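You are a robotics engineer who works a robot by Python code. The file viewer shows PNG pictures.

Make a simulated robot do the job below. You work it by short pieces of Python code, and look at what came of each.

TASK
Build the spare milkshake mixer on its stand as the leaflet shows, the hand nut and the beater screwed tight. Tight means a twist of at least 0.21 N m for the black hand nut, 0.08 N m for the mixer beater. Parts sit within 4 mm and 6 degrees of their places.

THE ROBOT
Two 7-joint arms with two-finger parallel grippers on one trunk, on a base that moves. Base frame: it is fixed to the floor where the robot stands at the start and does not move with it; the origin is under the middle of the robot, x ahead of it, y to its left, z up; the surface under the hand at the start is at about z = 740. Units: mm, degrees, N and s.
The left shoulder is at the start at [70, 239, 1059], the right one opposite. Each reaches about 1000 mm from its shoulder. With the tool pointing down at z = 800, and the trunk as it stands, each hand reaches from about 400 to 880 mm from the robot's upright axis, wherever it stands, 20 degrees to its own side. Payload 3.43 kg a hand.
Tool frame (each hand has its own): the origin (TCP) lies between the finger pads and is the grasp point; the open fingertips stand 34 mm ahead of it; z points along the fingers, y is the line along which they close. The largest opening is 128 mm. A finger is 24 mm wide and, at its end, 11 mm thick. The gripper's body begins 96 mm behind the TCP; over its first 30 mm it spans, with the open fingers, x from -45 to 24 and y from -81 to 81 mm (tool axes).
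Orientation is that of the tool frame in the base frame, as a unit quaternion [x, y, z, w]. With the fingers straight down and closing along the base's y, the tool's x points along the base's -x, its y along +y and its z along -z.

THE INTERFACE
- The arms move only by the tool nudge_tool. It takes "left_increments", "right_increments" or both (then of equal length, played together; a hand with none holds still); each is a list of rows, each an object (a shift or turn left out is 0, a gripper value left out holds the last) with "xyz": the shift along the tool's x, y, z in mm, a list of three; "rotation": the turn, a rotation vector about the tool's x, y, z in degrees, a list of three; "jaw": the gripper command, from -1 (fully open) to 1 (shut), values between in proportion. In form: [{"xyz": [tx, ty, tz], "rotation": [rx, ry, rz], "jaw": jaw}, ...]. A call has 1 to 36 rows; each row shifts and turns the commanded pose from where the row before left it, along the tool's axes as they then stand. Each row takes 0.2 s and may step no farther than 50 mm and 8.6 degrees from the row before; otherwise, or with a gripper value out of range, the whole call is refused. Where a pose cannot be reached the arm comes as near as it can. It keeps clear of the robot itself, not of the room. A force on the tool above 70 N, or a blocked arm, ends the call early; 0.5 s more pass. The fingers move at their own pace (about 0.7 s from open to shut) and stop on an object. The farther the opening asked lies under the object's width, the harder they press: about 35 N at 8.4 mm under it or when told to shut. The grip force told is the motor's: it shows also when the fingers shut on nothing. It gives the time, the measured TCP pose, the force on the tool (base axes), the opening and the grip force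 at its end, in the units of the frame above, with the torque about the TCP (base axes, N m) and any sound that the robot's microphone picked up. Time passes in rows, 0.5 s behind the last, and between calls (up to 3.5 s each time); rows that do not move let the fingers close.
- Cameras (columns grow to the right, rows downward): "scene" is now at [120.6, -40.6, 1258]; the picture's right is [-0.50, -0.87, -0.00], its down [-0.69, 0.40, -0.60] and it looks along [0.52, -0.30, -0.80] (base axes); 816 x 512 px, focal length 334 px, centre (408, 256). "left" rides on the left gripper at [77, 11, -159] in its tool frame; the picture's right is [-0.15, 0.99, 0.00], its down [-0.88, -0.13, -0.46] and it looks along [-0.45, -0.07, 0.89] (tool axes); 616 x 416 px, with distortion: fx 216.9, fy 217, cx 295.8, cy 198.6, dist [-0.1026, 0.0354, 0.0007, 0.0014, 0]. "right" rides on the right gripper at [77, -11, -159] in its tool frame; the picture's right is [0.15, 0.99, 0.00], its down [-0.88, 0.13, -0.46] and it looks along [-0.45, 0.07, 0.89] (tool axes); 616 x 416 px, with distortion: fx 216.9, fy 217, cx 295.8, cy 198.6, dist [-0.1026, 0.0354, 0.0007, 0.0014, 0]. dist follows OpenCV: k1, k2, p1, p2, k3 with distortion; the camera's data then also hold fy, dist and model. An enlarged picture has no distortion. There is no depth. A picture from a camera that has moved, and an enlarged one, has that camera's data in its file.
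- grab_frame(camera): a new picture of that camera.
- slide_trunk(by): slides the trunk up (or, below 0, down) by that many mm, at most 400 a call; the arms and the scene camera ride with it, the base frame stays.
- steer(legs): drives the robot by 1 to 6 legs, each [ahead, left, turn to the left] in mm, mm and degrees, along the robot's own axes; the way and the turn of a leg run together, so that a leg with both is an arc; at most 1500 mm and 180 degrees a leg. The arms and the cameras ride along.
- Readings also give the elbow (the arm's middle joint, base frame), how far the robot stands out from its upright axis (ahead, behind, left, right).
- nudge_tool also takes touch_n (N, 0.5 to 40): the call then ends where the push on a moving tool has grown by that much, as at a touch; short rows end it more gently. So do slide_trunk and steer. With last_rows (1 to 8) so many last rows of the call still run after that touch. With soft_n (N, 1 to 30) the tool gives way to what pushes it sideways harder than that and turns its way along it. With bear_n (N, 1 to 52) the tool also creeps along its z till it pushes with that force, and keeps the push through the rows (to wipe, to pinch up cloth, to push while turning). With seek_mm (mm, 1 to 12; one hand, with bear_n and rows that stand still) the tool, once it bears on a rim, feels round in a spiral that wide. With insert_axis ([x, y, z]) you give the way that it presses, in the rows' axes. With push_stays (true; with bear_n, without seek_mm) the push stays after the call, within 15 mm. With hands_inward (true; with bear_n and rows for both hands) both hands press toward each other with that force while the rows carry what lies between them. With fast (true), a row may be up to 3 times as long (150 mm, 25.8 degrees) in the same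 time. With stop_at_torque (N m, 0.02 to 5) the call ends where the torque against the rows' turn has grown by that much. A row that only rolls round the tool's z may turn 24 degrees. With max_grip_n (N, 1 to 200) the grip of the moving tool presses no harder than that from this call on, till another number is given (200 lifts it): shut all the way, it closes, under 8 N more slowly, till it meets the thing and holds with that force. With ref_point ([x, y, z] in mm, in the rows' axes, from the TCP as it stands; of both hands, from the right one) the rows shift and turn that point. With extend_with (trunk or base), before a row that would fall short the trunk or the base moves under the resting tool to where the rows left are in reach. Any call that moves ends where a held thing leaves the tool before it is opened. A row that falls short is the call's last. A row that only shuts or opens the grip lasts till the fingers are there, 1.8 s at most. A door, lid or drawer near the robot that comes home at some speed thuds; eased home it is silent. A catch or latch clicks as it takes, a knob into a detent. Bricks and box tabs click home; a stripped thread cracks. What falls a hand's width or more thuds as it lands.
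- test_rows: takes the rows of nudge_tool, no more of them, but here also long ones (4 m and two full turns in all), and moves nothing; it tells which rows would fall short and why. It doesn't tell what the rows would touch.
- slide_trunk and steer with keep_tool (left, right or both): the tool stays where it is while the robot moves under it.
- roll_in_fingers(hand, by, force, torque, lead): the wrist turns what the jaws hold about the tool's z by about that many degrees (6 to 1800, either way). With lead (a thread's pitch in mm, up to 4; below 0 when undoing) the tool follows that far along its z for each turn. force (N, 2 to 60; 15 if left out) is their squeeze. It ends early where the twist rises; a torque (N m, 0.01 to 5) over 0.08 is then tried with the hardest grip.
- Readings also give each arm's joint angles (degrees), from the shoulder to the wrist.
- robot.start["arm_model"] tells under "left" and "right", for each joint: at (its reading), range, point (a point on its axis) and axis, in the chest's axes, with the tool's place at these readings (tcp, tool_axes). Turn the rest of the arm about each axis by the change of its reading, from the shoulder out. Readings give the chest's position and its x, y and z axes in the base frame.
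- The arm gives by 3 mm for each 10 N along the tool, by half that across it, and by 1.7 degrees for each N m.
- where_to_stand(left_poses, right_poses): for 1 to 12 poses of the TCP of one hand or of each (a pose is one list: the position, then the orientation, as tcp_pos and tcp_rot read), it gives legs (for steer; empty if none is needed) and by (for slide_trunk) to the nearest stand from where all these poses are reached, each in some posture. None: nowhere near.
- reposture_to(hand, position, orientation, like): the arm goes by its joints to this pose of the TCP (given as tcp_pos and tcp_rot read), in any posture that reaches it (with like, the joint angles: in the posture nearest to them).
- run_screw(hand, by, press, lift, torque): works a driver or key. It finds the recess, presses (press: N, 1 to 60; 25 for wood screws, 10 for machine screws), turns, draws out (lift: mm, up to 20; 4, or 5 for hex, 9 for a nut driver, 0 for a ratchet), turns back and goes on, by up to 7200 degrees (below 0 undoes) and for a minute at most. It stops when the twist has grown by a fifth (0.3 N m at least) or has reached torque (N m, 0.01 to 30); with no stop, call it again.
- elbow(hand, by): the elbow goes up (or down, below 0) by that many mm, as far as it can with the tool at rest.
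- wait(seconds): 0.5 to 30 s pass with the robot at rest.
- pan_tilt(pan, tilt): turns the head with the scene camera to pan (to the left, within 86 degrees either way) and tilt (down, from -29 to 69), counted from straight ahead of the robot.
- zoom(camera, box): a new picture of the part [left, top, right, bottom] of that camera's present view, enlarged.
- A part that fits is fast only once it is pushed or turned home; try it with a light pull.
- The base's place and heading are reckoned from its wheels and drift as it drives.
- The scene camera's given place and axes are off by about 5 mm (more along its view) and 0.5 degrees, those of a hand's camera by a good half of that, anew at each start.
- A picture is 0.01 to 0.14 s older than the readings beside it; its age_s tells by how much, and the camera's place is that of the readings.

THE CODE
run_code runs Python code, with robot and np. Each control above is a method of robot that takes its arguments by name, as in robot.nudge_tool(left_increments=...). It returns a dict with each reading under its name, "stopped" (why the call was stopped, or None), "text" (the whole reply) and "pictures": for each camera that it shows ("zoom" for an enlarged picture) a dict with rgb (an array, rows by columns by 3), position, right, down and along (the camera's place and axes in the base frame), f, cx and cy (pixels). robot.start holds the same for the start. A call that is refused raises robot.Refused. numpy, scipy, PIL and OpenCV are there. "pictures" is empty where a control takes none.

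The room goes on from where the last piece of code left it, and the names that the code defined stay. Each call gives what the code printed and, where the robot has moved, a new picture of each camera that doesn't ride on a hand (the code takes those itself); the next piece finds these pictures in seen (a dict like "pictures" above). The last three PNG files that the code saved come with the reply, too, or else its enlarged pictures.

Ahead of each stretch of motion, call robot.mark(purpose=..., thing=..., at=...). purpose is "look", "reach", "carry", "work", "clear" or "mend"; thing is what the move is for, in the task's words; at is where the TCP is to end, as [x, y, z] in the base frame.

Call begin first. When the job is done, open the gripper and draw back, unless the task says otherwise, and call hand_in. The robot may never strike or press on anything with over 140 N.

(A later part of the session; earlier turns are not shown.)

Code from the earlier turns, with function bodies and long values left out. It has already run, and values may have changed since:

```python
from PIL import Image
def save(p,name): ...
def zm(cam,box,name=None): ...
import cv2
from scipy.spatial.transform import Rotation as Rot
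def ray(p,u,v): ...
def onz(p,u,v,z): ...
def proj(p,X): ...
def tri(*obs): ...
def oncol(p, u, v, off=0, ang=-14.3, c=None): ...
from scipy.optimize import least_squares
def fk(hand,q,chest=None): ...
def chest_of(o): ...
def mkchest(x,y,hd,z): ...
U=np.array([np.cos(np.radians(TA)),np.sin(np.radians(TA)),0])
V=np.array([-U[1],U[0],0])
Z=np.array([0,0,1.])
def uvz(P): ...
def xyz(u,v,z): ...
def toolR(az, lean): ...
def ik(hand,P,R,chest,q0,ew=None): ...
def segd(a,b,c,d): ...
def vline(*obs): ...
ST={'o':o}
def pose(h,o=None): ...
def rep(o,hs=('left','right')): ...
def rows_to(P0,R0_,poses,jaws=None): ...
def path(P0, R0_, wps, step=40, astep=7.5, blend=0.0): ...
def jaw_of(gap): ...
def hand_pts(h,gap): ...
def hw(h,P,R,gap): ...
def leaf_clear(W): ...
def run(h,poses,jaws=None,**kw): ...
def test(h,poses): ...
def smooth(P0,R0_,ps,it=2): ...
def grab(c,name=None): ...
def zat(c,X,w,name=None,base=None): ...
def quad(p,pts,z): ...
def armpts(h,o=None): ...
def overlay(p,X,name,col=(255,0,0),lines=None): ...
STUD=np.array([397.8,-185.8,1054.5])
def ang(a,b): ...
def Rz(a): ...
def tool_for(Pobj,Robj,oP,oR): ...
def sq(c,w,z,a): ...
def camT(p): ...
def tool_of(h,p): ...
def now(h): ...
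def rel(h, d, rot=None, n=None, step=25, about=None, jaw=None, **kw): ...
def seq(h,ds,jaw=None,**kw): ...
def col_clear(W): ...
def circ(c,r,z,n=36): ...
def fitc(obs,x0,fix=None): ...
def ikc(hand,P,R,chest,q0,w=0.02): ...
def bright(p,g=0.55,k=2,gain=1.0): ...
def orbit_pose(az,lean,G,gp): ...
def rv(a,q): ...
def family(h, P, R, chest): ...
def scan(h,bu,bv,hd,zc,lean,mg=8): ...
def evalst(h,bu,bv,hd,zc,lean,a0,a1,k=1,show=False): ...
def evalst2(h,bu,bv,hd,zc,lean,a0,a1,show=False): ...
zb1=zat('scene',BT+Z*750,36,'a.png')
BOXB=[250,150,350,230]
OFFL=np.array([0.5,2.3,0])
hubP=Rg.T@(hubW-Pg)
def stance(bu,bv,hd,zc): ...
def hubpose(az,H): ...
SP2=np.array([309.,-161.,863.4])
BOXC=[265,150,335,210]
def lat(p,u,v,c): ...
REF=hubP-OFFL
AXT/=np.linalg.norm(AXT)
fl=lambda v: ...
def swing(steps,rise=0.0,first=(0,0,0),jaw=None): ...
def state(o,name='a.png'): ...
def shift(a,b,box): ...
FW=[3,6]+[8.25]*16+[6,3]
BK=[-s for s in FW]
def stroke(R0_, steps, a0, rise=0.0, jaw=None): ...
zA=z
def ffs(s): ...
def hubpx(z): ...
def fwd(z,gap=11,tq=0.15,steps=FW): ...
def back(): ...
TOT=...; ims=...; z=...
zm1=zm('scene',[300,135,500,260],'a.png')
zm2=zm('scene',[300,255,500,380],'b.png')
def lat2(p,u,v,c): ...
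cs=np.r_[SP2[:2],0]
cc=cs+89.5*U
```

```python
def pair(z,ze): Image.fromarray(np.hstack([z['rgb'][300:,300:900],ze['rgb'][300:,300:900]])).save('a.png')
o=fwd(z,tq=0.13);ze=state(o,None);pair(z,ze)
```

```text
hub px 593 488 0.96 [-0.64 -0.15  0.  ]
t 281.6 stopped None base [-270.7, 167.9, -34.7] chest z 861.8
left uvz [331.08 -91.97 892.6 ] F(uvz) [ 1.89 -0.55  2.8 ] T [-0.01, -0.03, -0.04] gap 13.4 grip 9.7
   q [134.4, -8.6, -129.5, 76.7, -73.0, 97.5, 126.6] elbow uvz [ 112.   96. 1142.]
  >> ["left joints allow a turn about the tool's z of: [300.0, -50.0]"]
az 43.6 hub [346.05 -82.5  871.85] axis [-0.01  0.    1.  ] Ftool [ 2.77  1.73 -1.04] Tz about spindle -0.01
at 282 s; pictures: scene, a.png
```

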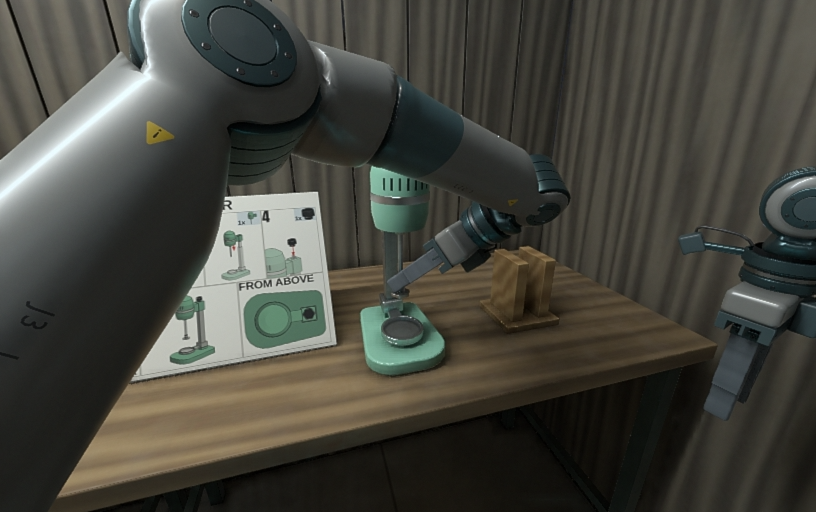

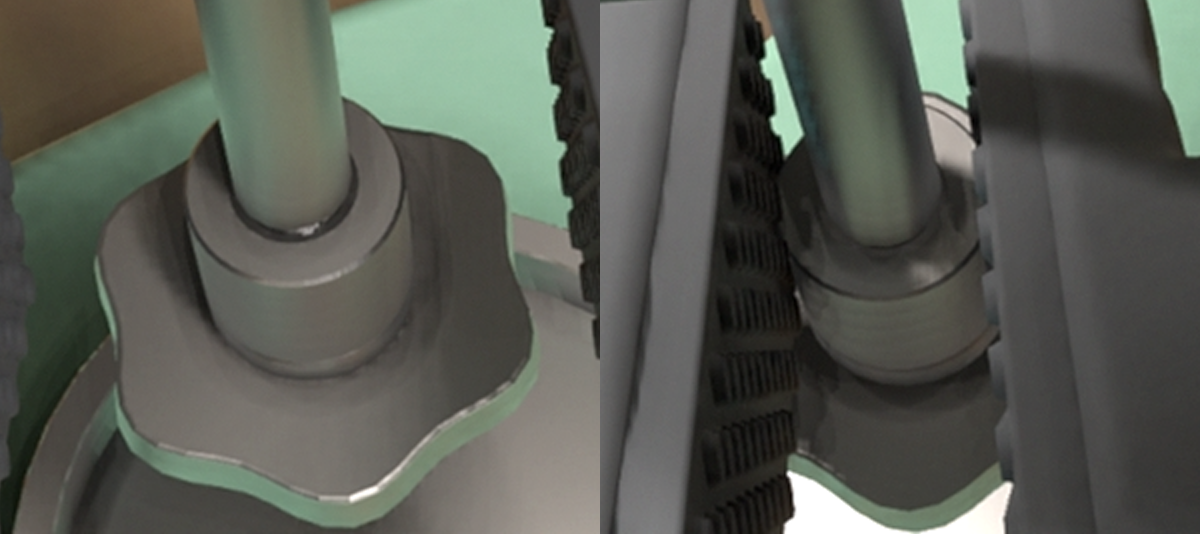

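```python
def back(a0=150,up=0.0):
    P0,Rr=now('left')
    if a0>=149.9: st=BK
    else:
        n=max(1,int(np.ceil((a0-6)/8.25)));st=[-3]+[-(a0-6)/n]*n+[-3]
    rows=[{'jaw':jaw_of(38)}]+stroke(Rr,st,a0)
    rows[1]['xyz']=fl(np.array(rows[1]['xyz'])+AXT*up)
    return robot.nudge_tool(left_increments=rows,ref_point=fl(REF))
TOT=900
o=back(up=0.6);z=state(o,None)
o=fwd(z,tq=0.13);ze=state(o,None);pair(z,ze)
```

```text
t 286.6 stopped None base [-270.7, 167.9, -34.7] chest z 862.5
left uvz [348.44 -65.36 891.4 ] F(uvz) [ 0.32 -0.02 -0.3 ] T [0.02, -0.02, 0.01] gap 37.5 grip 0.1
   q [109.1, 39.3, -92.4, 86.2, -43.9, 61.4, -42.9] elbow uvz [243. 405. 979.]
  >> ["left joints allow a turn about the tool's z of: [140.0, -250.0]"]
az -106.1 hub [342.71 -82.01 873.57] axis [0. 0. 1.] Ftool [-0.27 -0.31  0.14] Tz about spindle 0.005
hub px 587 492 0.95 [-0.17 -0.05  0.  ]
t 292.2 stopped None base [-270.7, 167.9, -34.7] chest z 862.2
left uvz [331.69 -93.16 892.5 ] F(uvz) [-0.8  -0.51  2.5 ] T [0.0, -0.01, -0.02] gap 14.1 grip 11.7
   q [134.4, -8.8, -129.7, 76.0, -72.5, 97.7, 126.1] elbow uvz [ 107.   97. 1141.]
  >> ["left joints allow a turn about the tool's z of: [300.0, -50.0]"]
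az 44.1 hub [344.81 -81.37 873.03] axis [-0.  0.  1.] Ftool [ 1.31 -0.18 -2.32] Tz about spindle -0.023
at 292 s; pictures: scene, a.png
```

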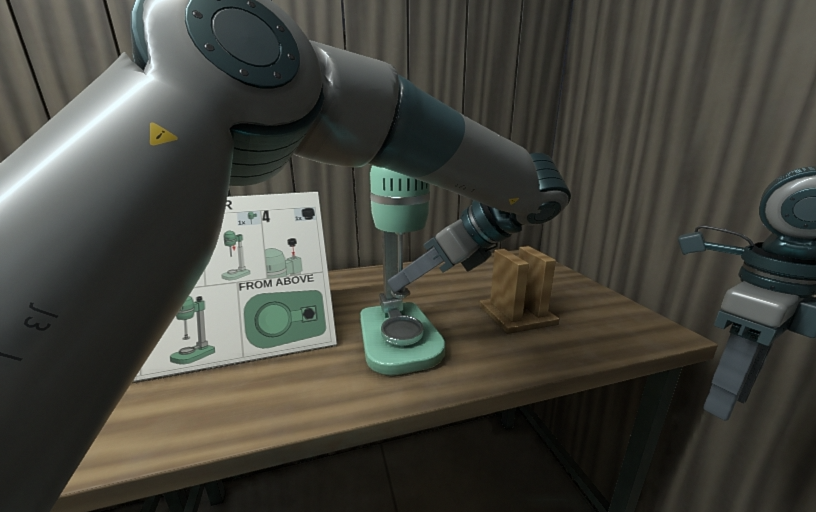

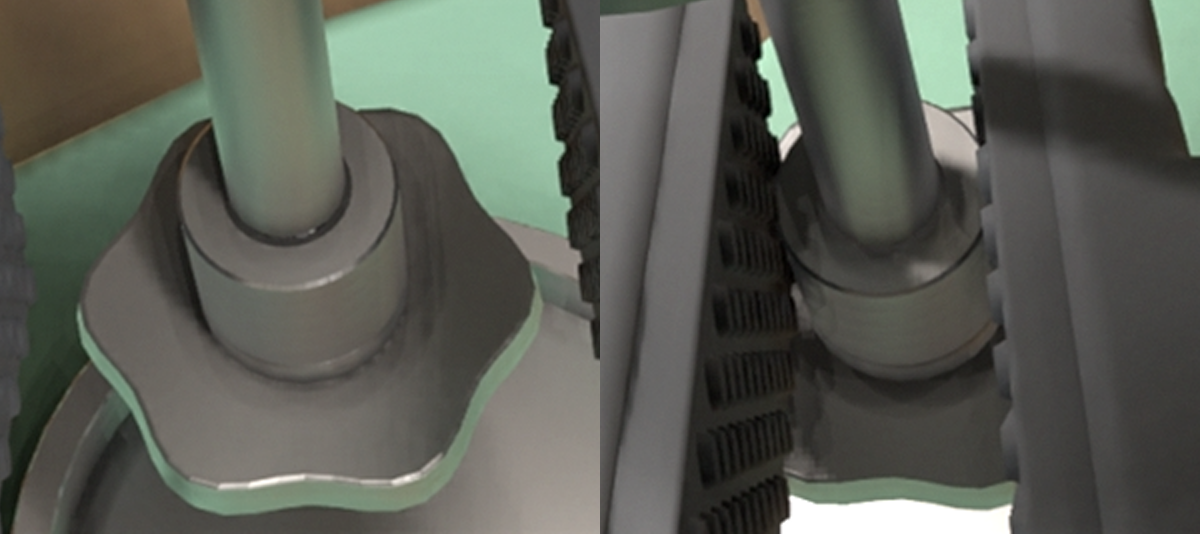

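```python
TOT=1050
o=back(up=0.2);z=state(o,None)
o=fwd(z,tq=0.13);ze=state(o,None);pair(z,ze)
```

```text
t 297.1 stopped None base [-270.7, 167.9, -34.7] chest z 863.9
left uvz [348.03 -65.36 892.9 ] F(uvz) [ 0.17  0.15 -0.5 ] T [0.01, -0.04, 0.03] gap 37.9 grip 0.0
   q [109.0, 39.4, -92.3, 86.3, -43.7, 61.2, -43.1] elbow uvz [247. 407. 977.]
  >> ["left joints allow a turn about the tool's z of: [140.0, -250.0]"]
az -106.2 hub [341.29 -82.12 872.63] axis [0.01 0.01 1.  ] Ftool [-0.5  -0.12  0.18] Tz about spindle 0.028
hub px 585 496 0.95 [0.08 0.18 0.  ]
t 302.4 stopped None base [-270.7, 168.0, -34.7] chest z 864.3
left uvz [331.23 -94.21 892.5 ] F(uvz) [ 1.55 -0.02 -0.8 ] T [-0.06, -0.05, -0.09] gap 13.4 grip 9.5
   q [134.7, -8.9, -130.1, 76.3, -72.2, 97.0, 125.9] elbow uvz [ 105.   99. 1144.]
  >> ["left joints allow a turn about the tool's z of: [300.0, -50.0]"]
az 43.8 hub [345.29 -82.11 873.74] axis [0. 0. 1.] Ftool [0.11 1.09 1.36] Tz about spindle -0.071
at 302 s; pictures: scene, a.png
```

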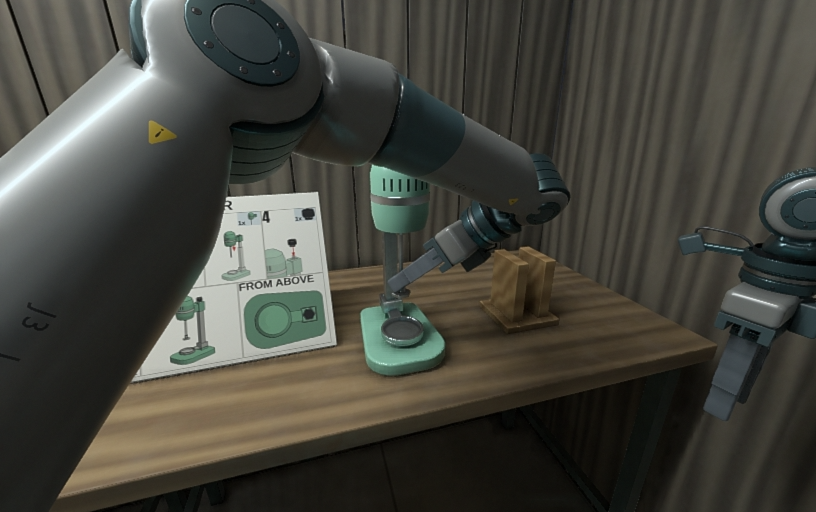

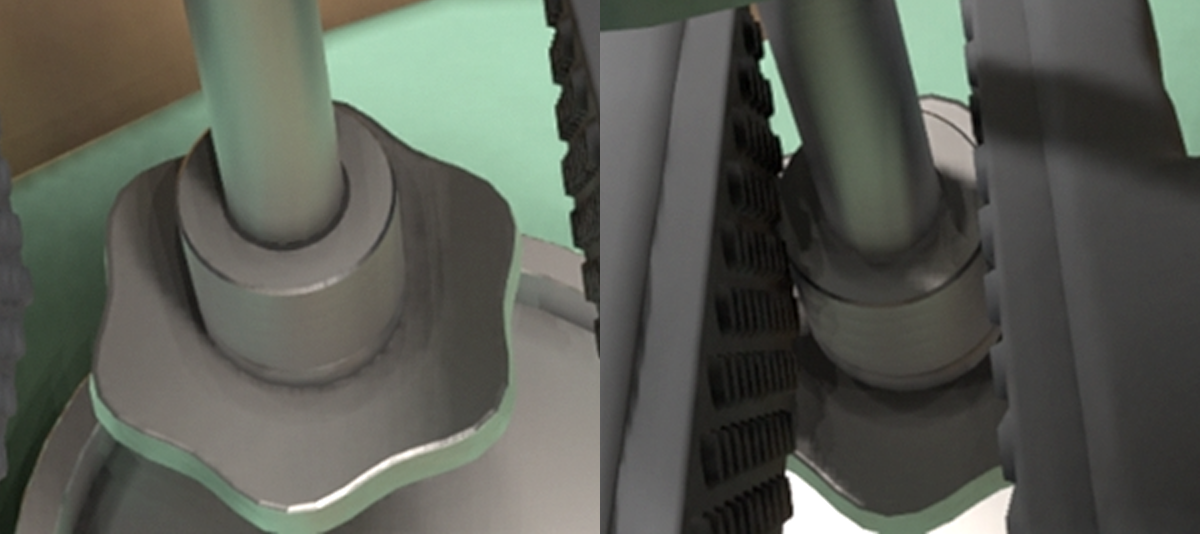

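```python
def twist(n=4):
    ts=[]
    for i in range(n):
        o=robot.wait(seconds=0.5);P,R=pose('left',o);Ft=np.array(o['left_contact_force']);Tt=np.array(o['left_ft_torque'])
        ts.append((Tt-np.cross(R@REF/1000,Ft))[2])
    ST['o']=o
    print('twist',np.round(ts,3).tolist(),round(float(np.mean(ts)),3),'F',uvz(Ft),'grip',o['left_grip_force']);return np.mean(ts)
twist(4)
```

```text
twist [-0.025, -0.039, -0.033, -0.099] -0.049 F [ 0.75 -0.12  0.5 ] grip 9.6
at 304 s; pictures: scene
```

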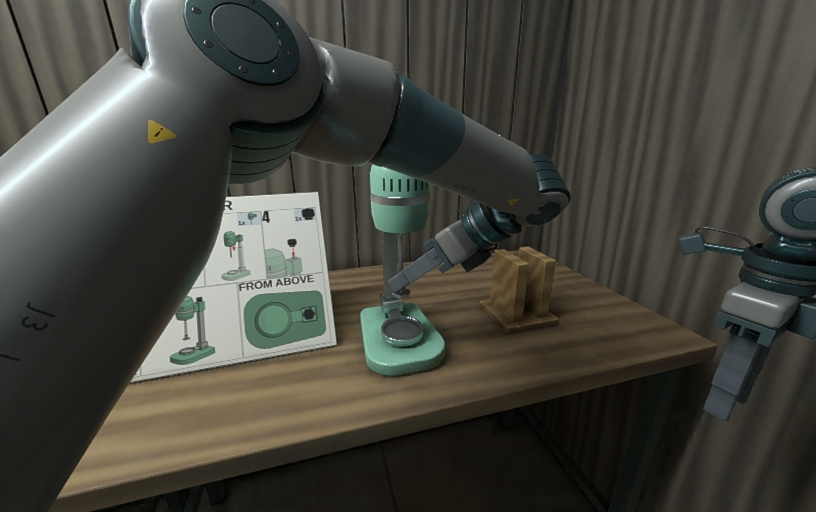

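```python
z0=bright(zm('left',BOXC),0.9,2,1.2)
P0,Rr=now('left')
rows=[{'jaw':jaw_of(7.8)},{}]+swing([1.5]*8)
o=robot.nudge_tool(left_increments=rows,ref_point=fl(REF),stop_at_torque=0.1)
ze=state(o,None);pair(z0,ze);twist(4)
```

```text
t 308.1 stopped None base [-270.7, 167.9, -34.7] chest z 864.3
left uvz [333.44 -94.78 891.4 ] F(uvz) [-1.05  1.69  2.1 ] T [-0.06, 0.0, -0.2] gap 13.4 grip 21.0
   q [130.9, -12.4, -132.5, 65.2, -67.8, 104.5, 128.4] elbow uvz [ 113.   70. 1122.]
  >> ["left joints allow a turn about the tool's z of: [300.0, -40.0]"]
az 55.3 hub [345.84 -81.73 872.88] axis [-0.    0.01  1.  ] Ftool [ 2.13 -1.81 -0.75] Tz about spindle -0.232
twist [-0.19, -0.144, -0.121, -0.094] -0.137 F [-1.5   0.24  3.2 ] grip 21.3
at 310 s; pictures: scene, a.png
```

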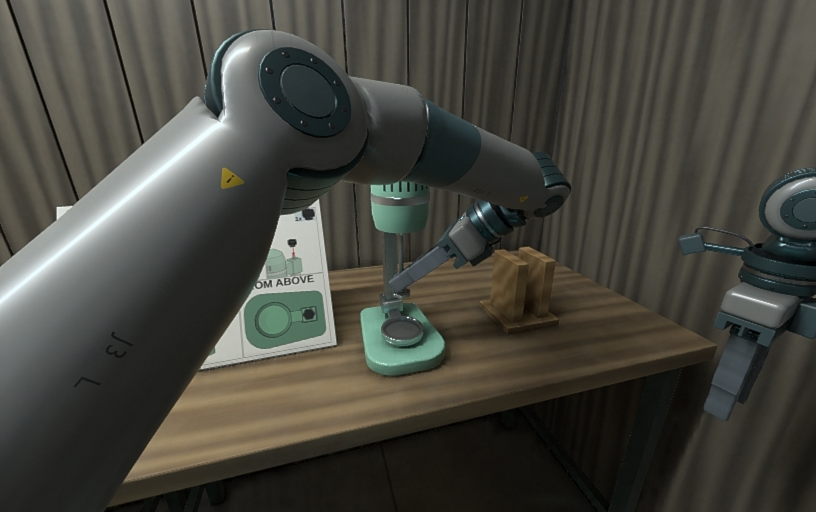

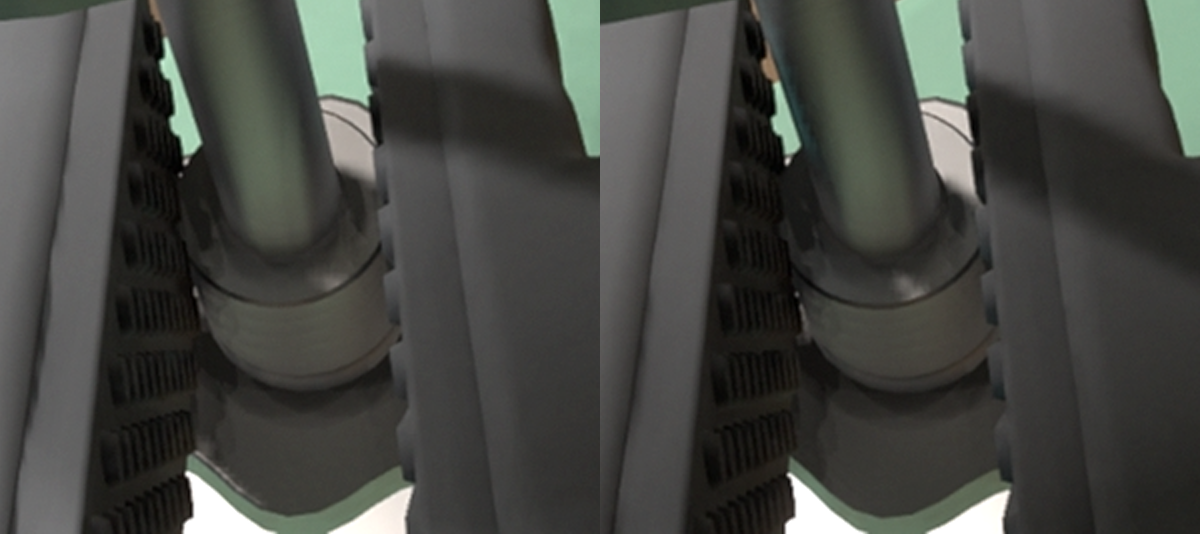

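```python
P0,Rr=now('left');Hh=P0+Rr@REF
ps=[];n=16
for k in range(1,n+1):
    s=k/n;a=-120*(s*s*(3-2*s)*0.4+0.6*s**1.15);R=Rz(a)@Rr;hd_=R[:,2]*[1,1,0];hd_/=np.linalg.norm(hd_)
    ps.append((Hh-hd_*150*(0.75*s+0.25*np.sin(s*np.pi/2))+Z*45*s-R@REF,R))
q=ST['o']['left_joint angles'];ch=chest_of(ST['o']);pr=Rr
for P,R in ps:
    q,e,pts=ik('left',P,R,ch,q);W=hw('left',P,R,50)
    print(uvz(P).round(),round(np.degrees(np.linalg.norm(Rot.from_matrix(pr.T@R).as_rotvec())),1),q.round(),round(e,1),uvz(pts[3]).round(),round(leaf_clear(W)),round(col_clear(W)));pr=R
ps=path(P0,Rr,ps,step=45,astep=8.5)
test('left',ps);print(len(ps))
```

```text
[ 326. -103.  895.] 3.5 [ 132.  -13. -132.   67.  -69.  103.  128.] 0.0 [ 106.   67. 1122.] 152 44
[ 317. -109.  897.] 5.1 [ 133.  -12. -130.   71.  -70.  100.  127.] 0.0 [ 100.   74. 1134.] 162 55
[ 306. -113.  900.] 6.3 [ 136.  -11. -128.   77.  -72.   97.  126.] 0.0 [  94.   86. 1148.] 171 68
[ 294. -114.  903.] 7.2 [ 138.   -9. -126.   84.  -74.   93.  125.] 0.0 [  90.  103. 1164.] 177 83
[ 280. -111.  906.] 7.9 [ 140.   -6. -123.   91.  -77.   89.  124.] 0.0 [  86.  126. 1180.] 183 99
[ 267. -104.  909.] 8.5 [ 143.   -2. -121.   99.  -81.   85.  123.] 0.0 [  86.  154. 1194.] 187 115
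[254. -94. 911.] 8.9 [ 144.    2. -119.  107.  -85.   81.  121.] 0.0 [  87.  188. 1205.] 190 129
[244. -79. 914.] 9.1 [ 146.    8. -118.  115.  -90.   77.  118.] 0.0 [  92.  229. 1211.] 190 142
[236. -61. 917.] 9.2 [ 147.   14. -117.  122.  -94.   73.  114.] 0.0 [  99.  275. 1211.] 189 148
[231. -42. 920.] 9.1 [ 147.   21. -116.  127.  -98.   68.  108.] 0.0 [ 108.  326. 1203.] 187 153
[231. -20. 923.] 8.9 [ 148.   28. -116.  131. -101.   63.   99.] 0.0 [ 116.  381. 1187.] 182 156
[234.   1. 926.] 8.6 [ 147.   36. -116.  133. -101.   58.   88.] 0.0 [ 122.  435. 1162.] 177 158
[241.  21. 928.] 8.1 [ 147.   44. -116.  133.  -98.   53.   73.] 0.0 [ 124.  482. 1133.] 171 159
[250.  40. 931.] 7.4 [ 146.   50. -116.  132.  -92.   49.   57.] 0.0 [ 124.  519. 1101.] 163 160
[261.  56. 934.] 6.6 [ 144.   55. -115.  129.  -84.   47.   41.] 0.0 [ 124.  545. 1073.] 155 160
[272.  70. 937.] 5.7 [ 141.   59. -113.  125.  -76.   47.   26.] 0.0 [ 126.  561. 1049.] 147 161
every row is in reach
22
at 310 s; pictures: scene
```

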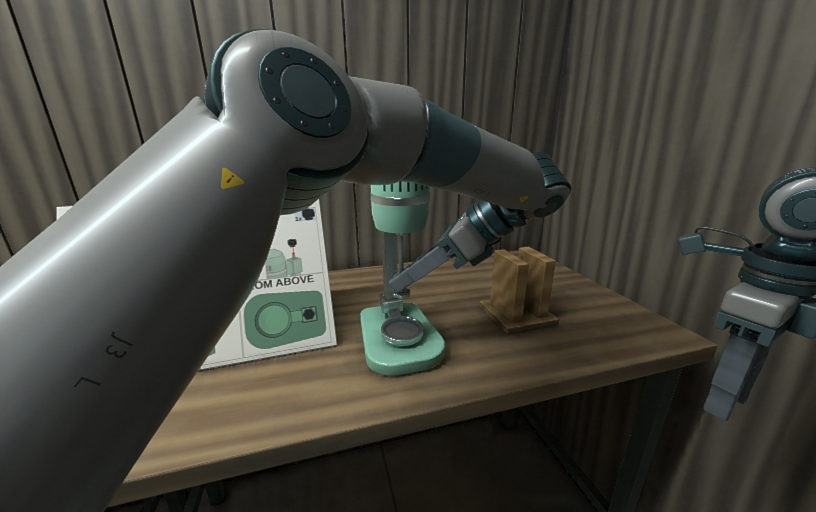

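```python
ps=[];n=18
for k in range(1,n+1):
    s=k/n;a=-120*(s*s*(3-2*s)*0.4+0.6*s**1.15);R=Rz(a)@Rr;hd_=R[:,2]*[1,1,0];hd_/=np.linalg.norm(hd_)
    ps.append((Hh-hd_*150*(0.75*s+0.25*np.sin(s*np.pi/2))+Z*45*s-R@REF,R))
robot.mark(purpose='clear',thing='mixer beater',at=fl(ps[-1][0]))
o=robot.nudge_tool(left_increments=[{'jaw':jaw_of(46)}]+rows_to(P0,Rr,ps));rep(o)
zf1=zm('scene',[300,135,500,260],'a.png')
zf2=zm('scene',[320,262,500,378],'b.png')
zf3=grab('left','c.png')
```

```text
t 315.3 stopped None base [-270.7, 167.9, -34.7] chest z 862.7
left uvz [272.34  70.86 939.2 ] F(uvz) [ 0.68 -0.24 -0.7 ] T [0.01, -0.03, -0.01] gap 46.4 grip 0.1
   q [142.9, 58.4, -114.5, 124.9, -75.1, 47.0, 25.6] elbow uvz [ 122.  564. 1055.]
right uvz [  57.58 -448.58  805.3 ] F(uvz) [-0.39  0.73  0.2 ] T [0.0, -0.02, 0.0] gap 45.4 grip 0.1
   q [110.9, 61.4, -89.1, 107.7, -74.4, 104.6, 13.2] elbow uvz [-246. -568.  948.]
  >> ["left joints allow a turn about the tool's z of: [200.0, -160.0]"]
at 315 s; pictures: scene, a.png, b.png, c.png
```

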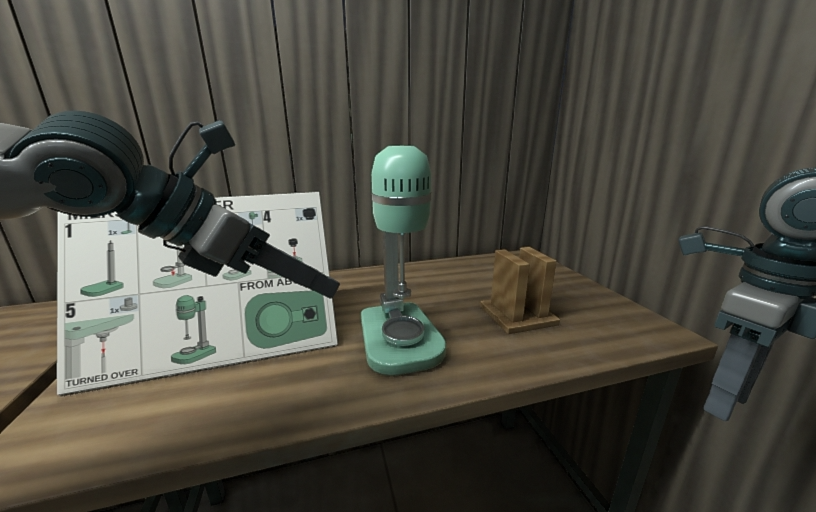

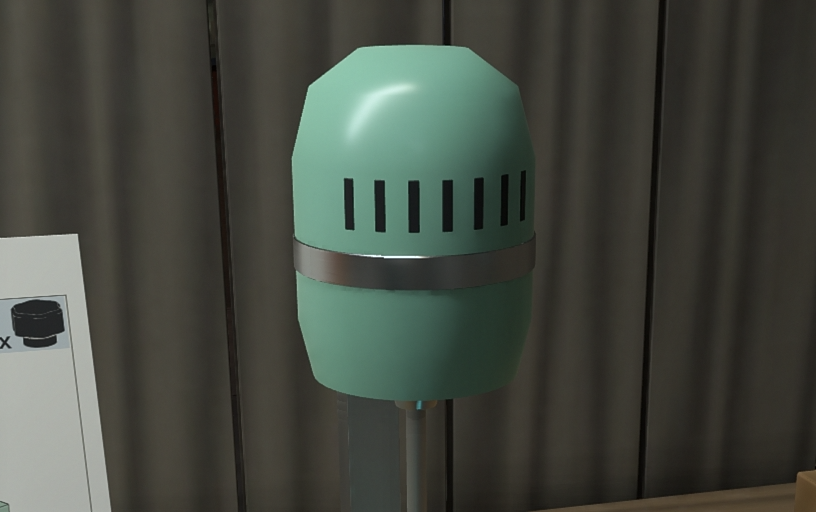

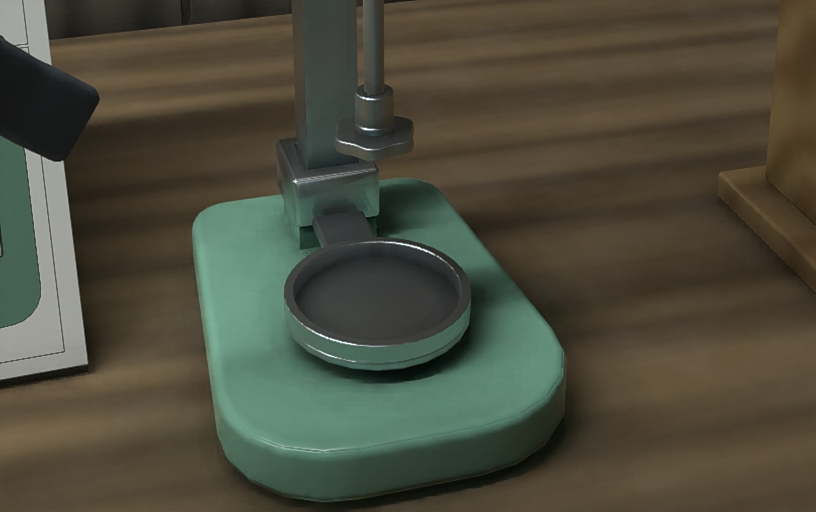

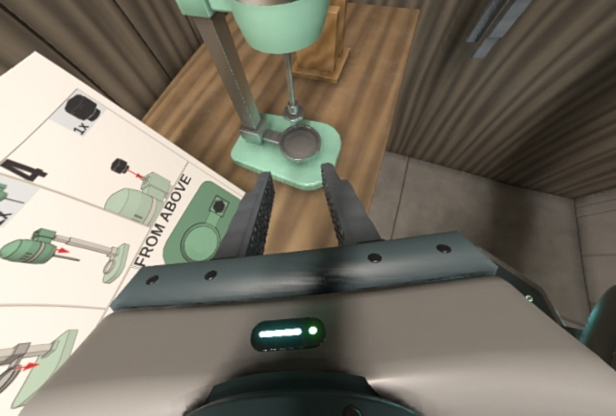

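```python
zf4=zat('left',xyz(380,-82,830),130)
P0,Rr=now('left')
robot.mark(purpose='look',thing='black hand nut',at=fl(P0+200*Z))
o=robot.slide_trunk(by=200);rep(o)
zf5=zat('left',STUD-Z*15,70);zf5b=bright(zf5,0.7,2,1.5);save(zf5b,'a.png')
zf6=zat('left',xyz(390,-82,960),260,'b.png')
```

```text
t 318.5 stopped None base [-270.7, 167.9, -34.7] chest z 1061.8
left uvz [ 273.6    69.12 1136.5 ] F(uvz) [ 0.24 -0.14  0.5 ] T [-0.02, 0.0, 0.03] gap 46.4 grip 0.1
   q [144.0, 58.0, -116.0, 125.0, -74.9, 46.1, 25.5] elbow uvz [ 123.  563. 1260.]
right uvz [  58.38 -448.89 1004.8 ] F(uvz) [-0.59  0.68  0.1 ] T [0.0, -0.01, 0.01] gap 45.4 grip 0.1
   q [111.0, 61.5, -89.2, 107.8, -74.4, 104.6, 13.2] elbow uvz [-247. -568. 1144.]
at 319 s; pictures: scene, a.png, b.png
```

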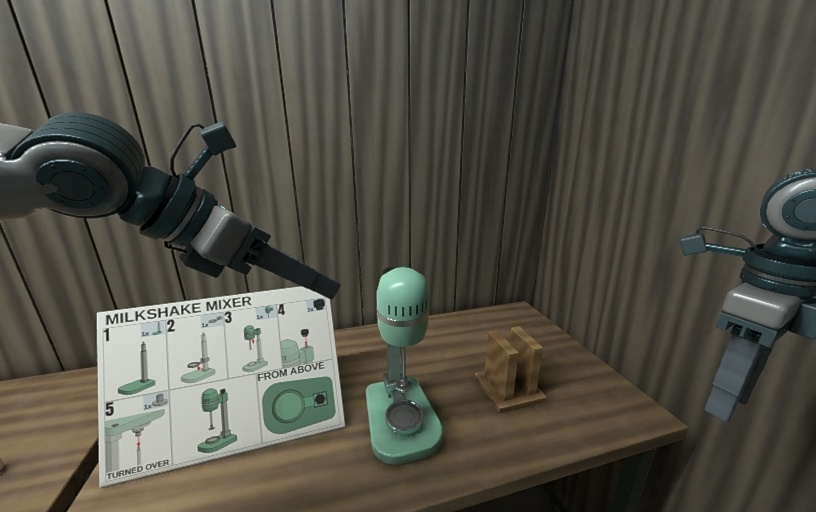

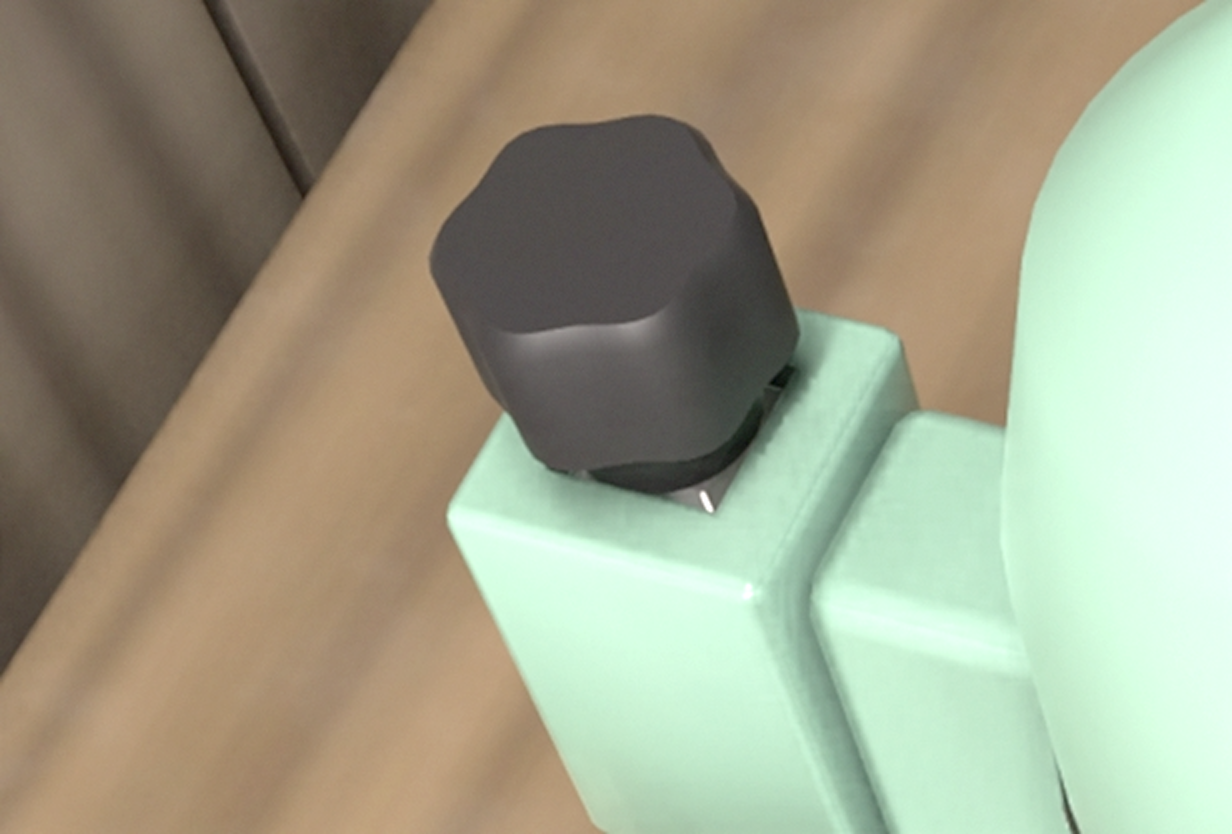

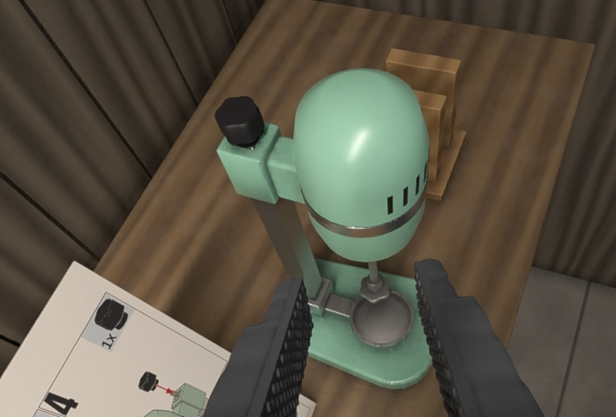

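```python
def fitlobes(p,pts,z):
    P=np.array([onz(p,*q,z)[:2] for q in pts]);best=None
    for ph in(0,20,40):
        def f(x):
            d=P-x[:2];return np.linalg.norm(d,axis=1)-(x[2]+x[3]*np.cos(6*(np.arctan2(d[:,1],d[:,0])-np.radians(x[4]))))
        s=least_squares(f,[*P.mean(0),14,0.7,ph],bounds=([-1e4,-1e4,5,0.2,-100],[1e4,1e4,30,2,100]))
        if best is None or s.cost<best.cost:best=s
    return best.x[:4],round(best.x[4]%60,1),round(float(np.abs(best.fun).max()),2)
new=[(432,258),(436,240),(452,212),(475,187),(497,158),(520,135),(550,125),(590,123),(625,117),(660,115),(690,128),(705,150),(718,172),(735,195),(737,215),(722,240),(700,262),(680,285),(665,305),(640,320),(600,324),(560,328),(520,333),(495,325)]
print('now',fitlobes(zf5b,new,1062.5))
# the earlier scene zoom, rebuilt from the same head pose
old=dict(zb1);old.update(f=334.5,cx=408.,cy=256.);u_,v_=proj(old,STUD-Z*10)[0];k=816/60
old.update(f=334.5*k,cx=(408-(u_-30))*k,cy=(256-(v_-30*512/816))*k)
op=[(425,80),(445,82),(470,91),(500,96),(525,103),(538,118),(548,140),(560,162),(560,190),(540,200),(510,213),(487,218),(460,215),(430,205),(400,200),(378,190),(368,172),(355,150),(352,112),(380,100),(400,87)]
print('then',fitlobes(old,op,1062.5))
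a,b,c_=onz(zf5b,450,516,1036.5),onz(zf5b,752,594,1036.5),onz(zf5b,897,337,1036.5)
print('sleeve yaw',ang(b,a),ang(c_,b)-90,'centre',uvz((a+c_)/2))
print('table back edge',ang(onz(zf6,268,0,740),onz(zf6,95,262,740))-90)
cs=np.r_[SP2[:2],0]
for nm,p,q_ in[('top',zf1,(413,46)),('band',zf1,(414.5,250)),('bottom',zf1,(415,376)),('hub',zf2,(374.5,100)),('disc',zf2,(374.5,135)),('dish',zf2,(378,293))]: print(nm,lat2(p,*q_,cs))
print('column',lat2(zf2,292,20,cs+89.5*U),lat2(zf2,357,20,cs+89.5*U))
save(zf4,'a.png')
```

```text
now (array([ 394.58, -188.29,   13.66,    0.77]), np.float64(7.3), 0.92)
then (array([ 396.5 , -186.15,   13.52,    0.73]), np.float64(53.5), 0.61)
sleeve yaw -15.537053081944519 -15.005465947171459 centre [ 429.16  -85.75 1036.5 ]
table back edge -15.530546475090176
top (-3.36, 1094.4)
band (-3.38, 1021.1)
bottom (-3.22, 971.9)
hub (-3.67, 870.5)
disc (-3.58, 855.6)
dish (-4.55, 784.5)
column (9.61, 869.2) (-18.95, 868.6)
at 319 s; pictures: a.png
```

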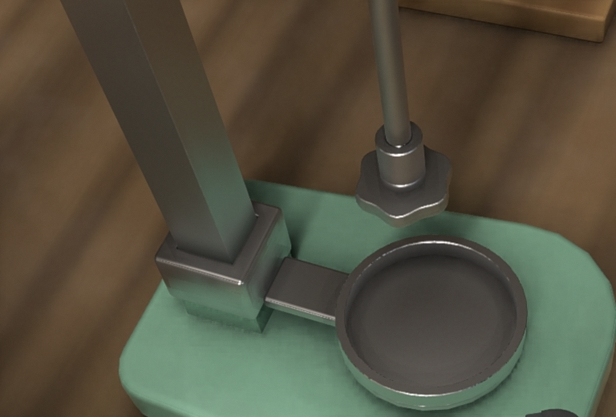

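```python
Pn=np.array([onz(zf5b,*q,1062.5) for q in [(434,255),(528,133),(668,117),(738,205),(655,312),(505,328)]]);d=Pn-Pn.mean(0)
print(np.degrees(np.arctan2(d[:,1],d[:,0]))%60,np.linalg.norm(d,axis=1))
def lobes(c,ph,z): 
    t=np.radians(np.arange(0,360,5));r=13.66+0.77*np.cos(6*(t-np.radians(ph)));return np.stack([c[0]+r*np.cos(t),c[1]+r*np.sin(t),z+0*t],1)
overlay(zf5b,lobes([394.58,-188.29],7.3,1062.5),'a.png');A=np.array(Image.open('a.png'))[60:420,380:820]
overlay(zf5b,lobes([394.58,-188.29],52.5,1062.5),'a.png');B=np.array(Image.open('a.png'))[60:420,380:820]
Image.fromarray(np.hstack([A,B])).save('a.png')
```

```text
[15.15  6.17  9.39  9.57  9.18  7.45] [14.85 14.31 14.48 14.41 13.92 13.88]
at 319 s; pictures: a.png
```

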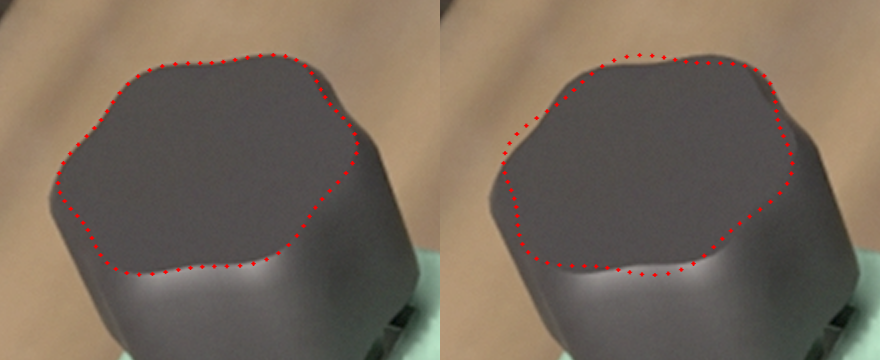

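```python
zf4b=bright(zf4,0.8,2,1.3);Image.fromarray(zf4b['rgb'][200:520,640:980]).resize((1020,960),Image.BICUBIC).save('a.png')
NT=np.array([394.6,-188.3,1062.5])
Rn=toolR(-52.7,0);Pn_=np.r_[NT[:2],NT[2]+19.5]
o=ST['o'];ch=chest_of(o);P0,Rr=now('left')
for dz in(0,80,160):
    c2=(ch[0]+dz*Z,ch[1]);q=o['left_joint angles']
    for P,R in path(P0,Rr,[(Pn_+70*Z,Rn)],step=80,astep=20)+[(Pn_,Rn),(Pn_,toolR(-85,0))]:
        q,e,pts,m=ikc('left',P,R,c2,q)
        if P[2]<1160 and np.linalg.norm(P[:2]-NT[:2])<1: print(dz,uvz(P).round(),q.round(),round(e,1),round(m),uvz(pts[3]).round())
test('left',path(P0,Rr,[(Pn_+70*Z,Rn),(Pn_,Rn),(Pn_,toolR(-85,0))]))
```

```text
0 [ 429.  -85. 1152.] [ 117.   -7. -112.   11.  -60.  112.    0.] 0.4 3 [ 173.   85. 1245.]
0 [ 429.  -85. 1082.] [ 117.    5. -111.   40.  -59.   99.   15.] 0.0 16 [ 211.  164. 1247.]
0 [ 429.  -85. 1082.] [ 116.    5. -109.   40.  -61.  100.  -17.] 0.0 15 [ 213.  165. 1243.]
80 [ 429.  -85. 1152.] [ 117.    5. -112.   42.  -58.   98.   16.] 0.0 17 [ 213.  168. 1326.]
80 [ 429.  -85. 1082.] [ 113.    9. -112.   52.  -61.   91.   21.] 0.0 24 [ 232.  189. 1299.]
80 [ 429.  -85. 1082.] [ 112.    9. -109.   52.  -64.   92.  -11.] 0.0 23 [ 236.  191. 1291.]
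160 [ 429.  -85. 1152.] [ 112.   10. -112.   53.  -62.   90.   22.] 0.0 25 [ 235.  192. 1372.]
160 [ 429.  -85. 1082.] [ 107.   11. -112.   58.  -66.   84.   25.] 0.0 31 [ 249.  201. 1337.]
160 [ 429.  -85. 1082.] [ 106.   12. -108.   58.  -69.   86.   -7.] 0.0 29 [ 252.  203. 1328.]
every row is in reach
at 319 s; pictures: scene, a.png
```

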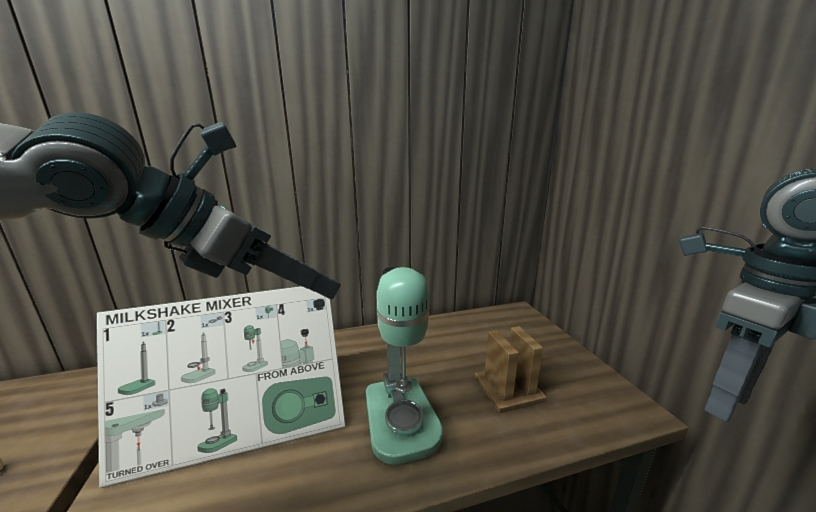

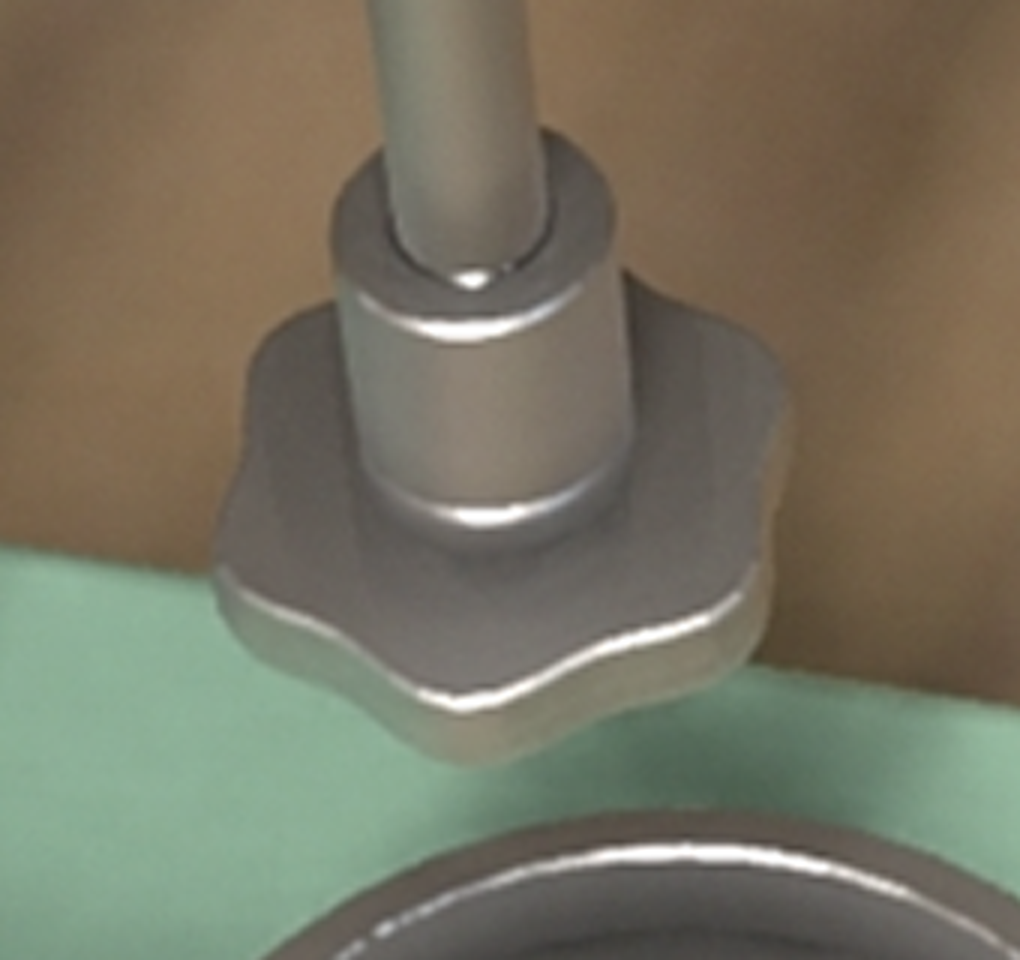

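```python
bp=[(640+u/3,200+v/3) for u,v in [(222,565),(455,705),(748,592),(783,385),(275,335)]]
Pb_=np.array([onz(zf4b,*q,858) for q in bp])
s=least_squares(lambda x:np.linalg.norm(Pb_[:,:2]-x[:2],axis=1)-x[2],[*Pb_.mean(0)[:2],16]);d=Pb_[:,:2]-s.x[:2]
print('beater lobes',np.degrees(np.arctan2(d[:,1],d[:,0]))%60,s.x)
robot.mark(purpose='mend',thing='black hand nut',at=fl(Pn_))
o=robot.slide_trunk(by=90);ST['o']=o
P0,Rr=now('left')
ps=smooth(P0,Rr,path(P0,Rr,[(Pn_+95*Z+xyz(-25,25,0),toolR(-56,6)),(Pn_+55*Z,Rn)],step=30,astep=7)+[(Pn_+46*Z,Rn)],1)
for P,R in ps:
    W=hw('left',P,R,46);dh=np.hypot(np.maximum(np.hypot(W[:,0]-340,W[:,1]+84)-46,0),np.maximum(W[:,2]-1102,0)).min();print(uvz(P).round(),round(dh),end='; ')
    assert dh>10
o=robot.nudge_tool(left_increments=rows_to(P0,Rr,ps));rep(o,('left',))
zn11=bright(zm('left',BOXB),0.7,2,1.4)
P0,Rr=tool_of('left',zn11);c=P0+Rr@(OFFL+[0,0,P0[2]-1062.5]);print(P0,Rot.from_matrix(Rr).as_euler('ZYX',degrees=True))
overlay(zn11,lobes(c,-52.7,1062.5),'a.png')
```

```text
beater lobes [25.51 27.83 29.76 21.86 25.84] [ 310.98 -164.74   16.23]
[ 291.   52. 1219.] 118; [ 310.   33. 1212.] 96; [ 329.   15. 1205.] 77; [ 348.   -4. 1198.] 63; [ 366.  -23. 1191.] 54; [ 385.  -41. 1184.] 47; [ 402.  -58. 1174.] 37; [ 416.  -72. 1157.] 20; [ 426.  -82. 1140.] 12; [ 429.  -85. 1128.] 16; t 323.6 stopped None base [-270.7, 167.9, -34.7] chest z 1154.1
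left uvz [ 428.16  -84.98 1130.2 ] F(uvz) [-0.32  0.02  0.  ] T [0.0, 0.0, -0.01] gap 46.4 grip 0.1
   q [119.2, 7.2, -121.0, 50.3, -51.4, 90.2, 17.2] elbow uvz [ 213.  183. 1347.]
  >> ["left joints allow a turn about the tool's z of: [190.0, -160.0]"]
[ 394.22 -187.75 1130.36] [ -52.78    0.12 -179.93]
at 324 s; pictures: scene, a.png
```

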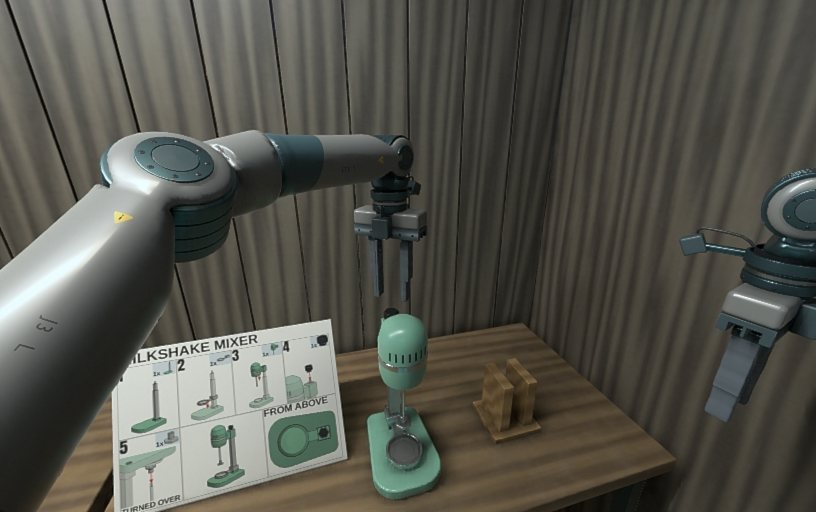

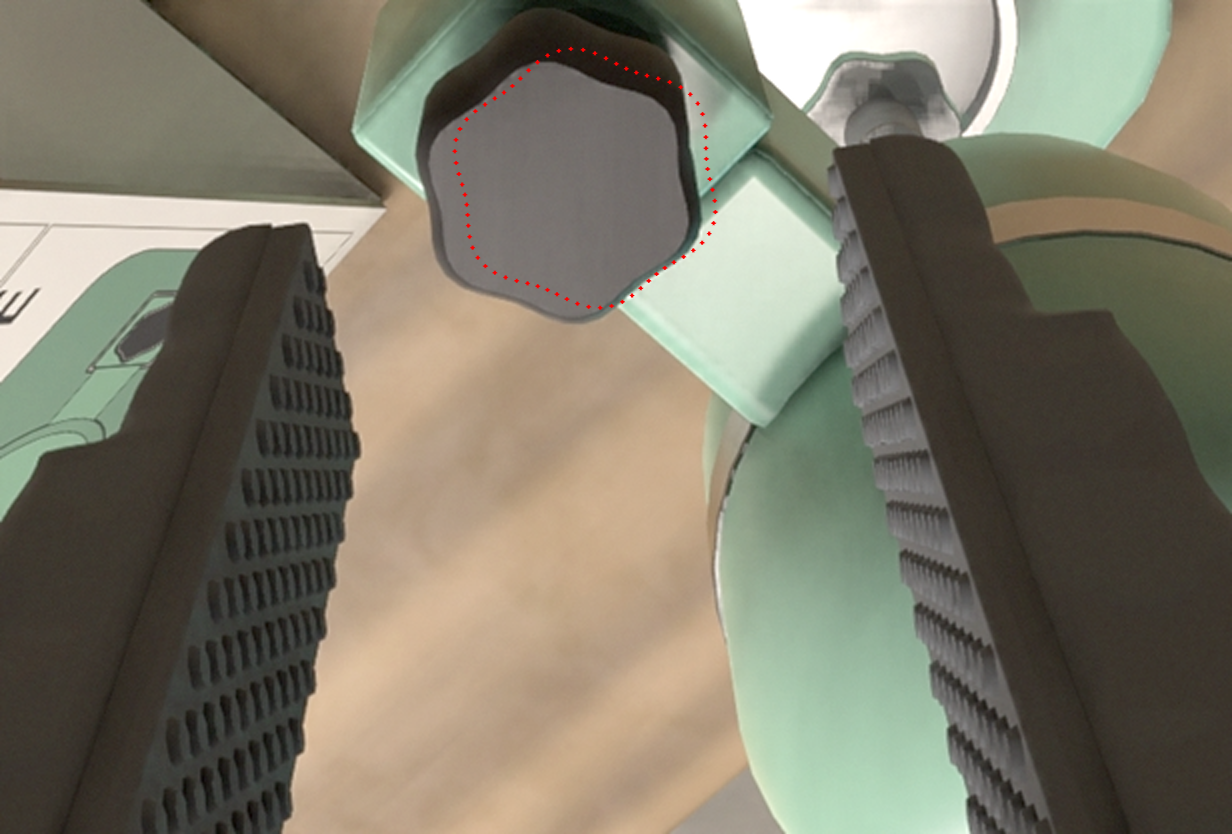

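```python
def discfit(p,hubpx_,pts,dz=16.5,zh=None):
    Pc,Rc=tool_of('left',p);zh=(Pc+Rc@hubP)[2] if zh is None else zh
    c=onz(p,*hubpx_,zh);P=np.array([onz(p,*q,zh-dz) for q in pts]);d=P-c
    return np.degrees(np.arctan2(d[:,1],d[:,0]))%60,np.linalg.norm(d[:,:2],axis=1)
def disc(c,ph,z):
    t=np.radians(np.arange(0,360,4));r=15.2+0.95*np.cos(6*(t-np.radians(ph)));return np.stack([c[0]+r*np.cos(t),c[1]+r*np.sin(t),z+0*t],1)
Pc,Rc=tool_of('left',ze);Hc=Pc+Rc@hubP;print('tool heading',np.degrees(np.arctan2(Rc[1,2],Rc[0,2])))
print('held',discfit(ze,(586,505),[(590,816)]))
c=onz(ze,586,505,Hc[2]);overlay(ze,disc(c,39,Hc[2]-16.5),'a.png');A=np.array(Image.open('a.png'))[330:834,350:850]
overlay(ze,disc(c,26,Hc[2]-16.5),'a.png');B=np.array(Image.open('a.png'))[330:834,350:850]
Image.fromarray(np.hstack([A,B])).save('a.png')
z3=bright(zf4,0.8,5,1.3);ims=[]
for ph in(39,26):
    overlay(z3,disc([310.98,-164.74],ph,858),'b.png');ims.append(np.array(Image.open('b.png'))[600:1200,1730:2330])
Image.fromarray(np.hstack(ims)).save('b.png')
zb9=zat('scene',[311,-164.7,860],30,'c.png')
```

```text
tool heading 41.022195369924404
held (array([30.92]), array([16.27]))
at 324 s; pictures: a.png, b.png, c.png
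```

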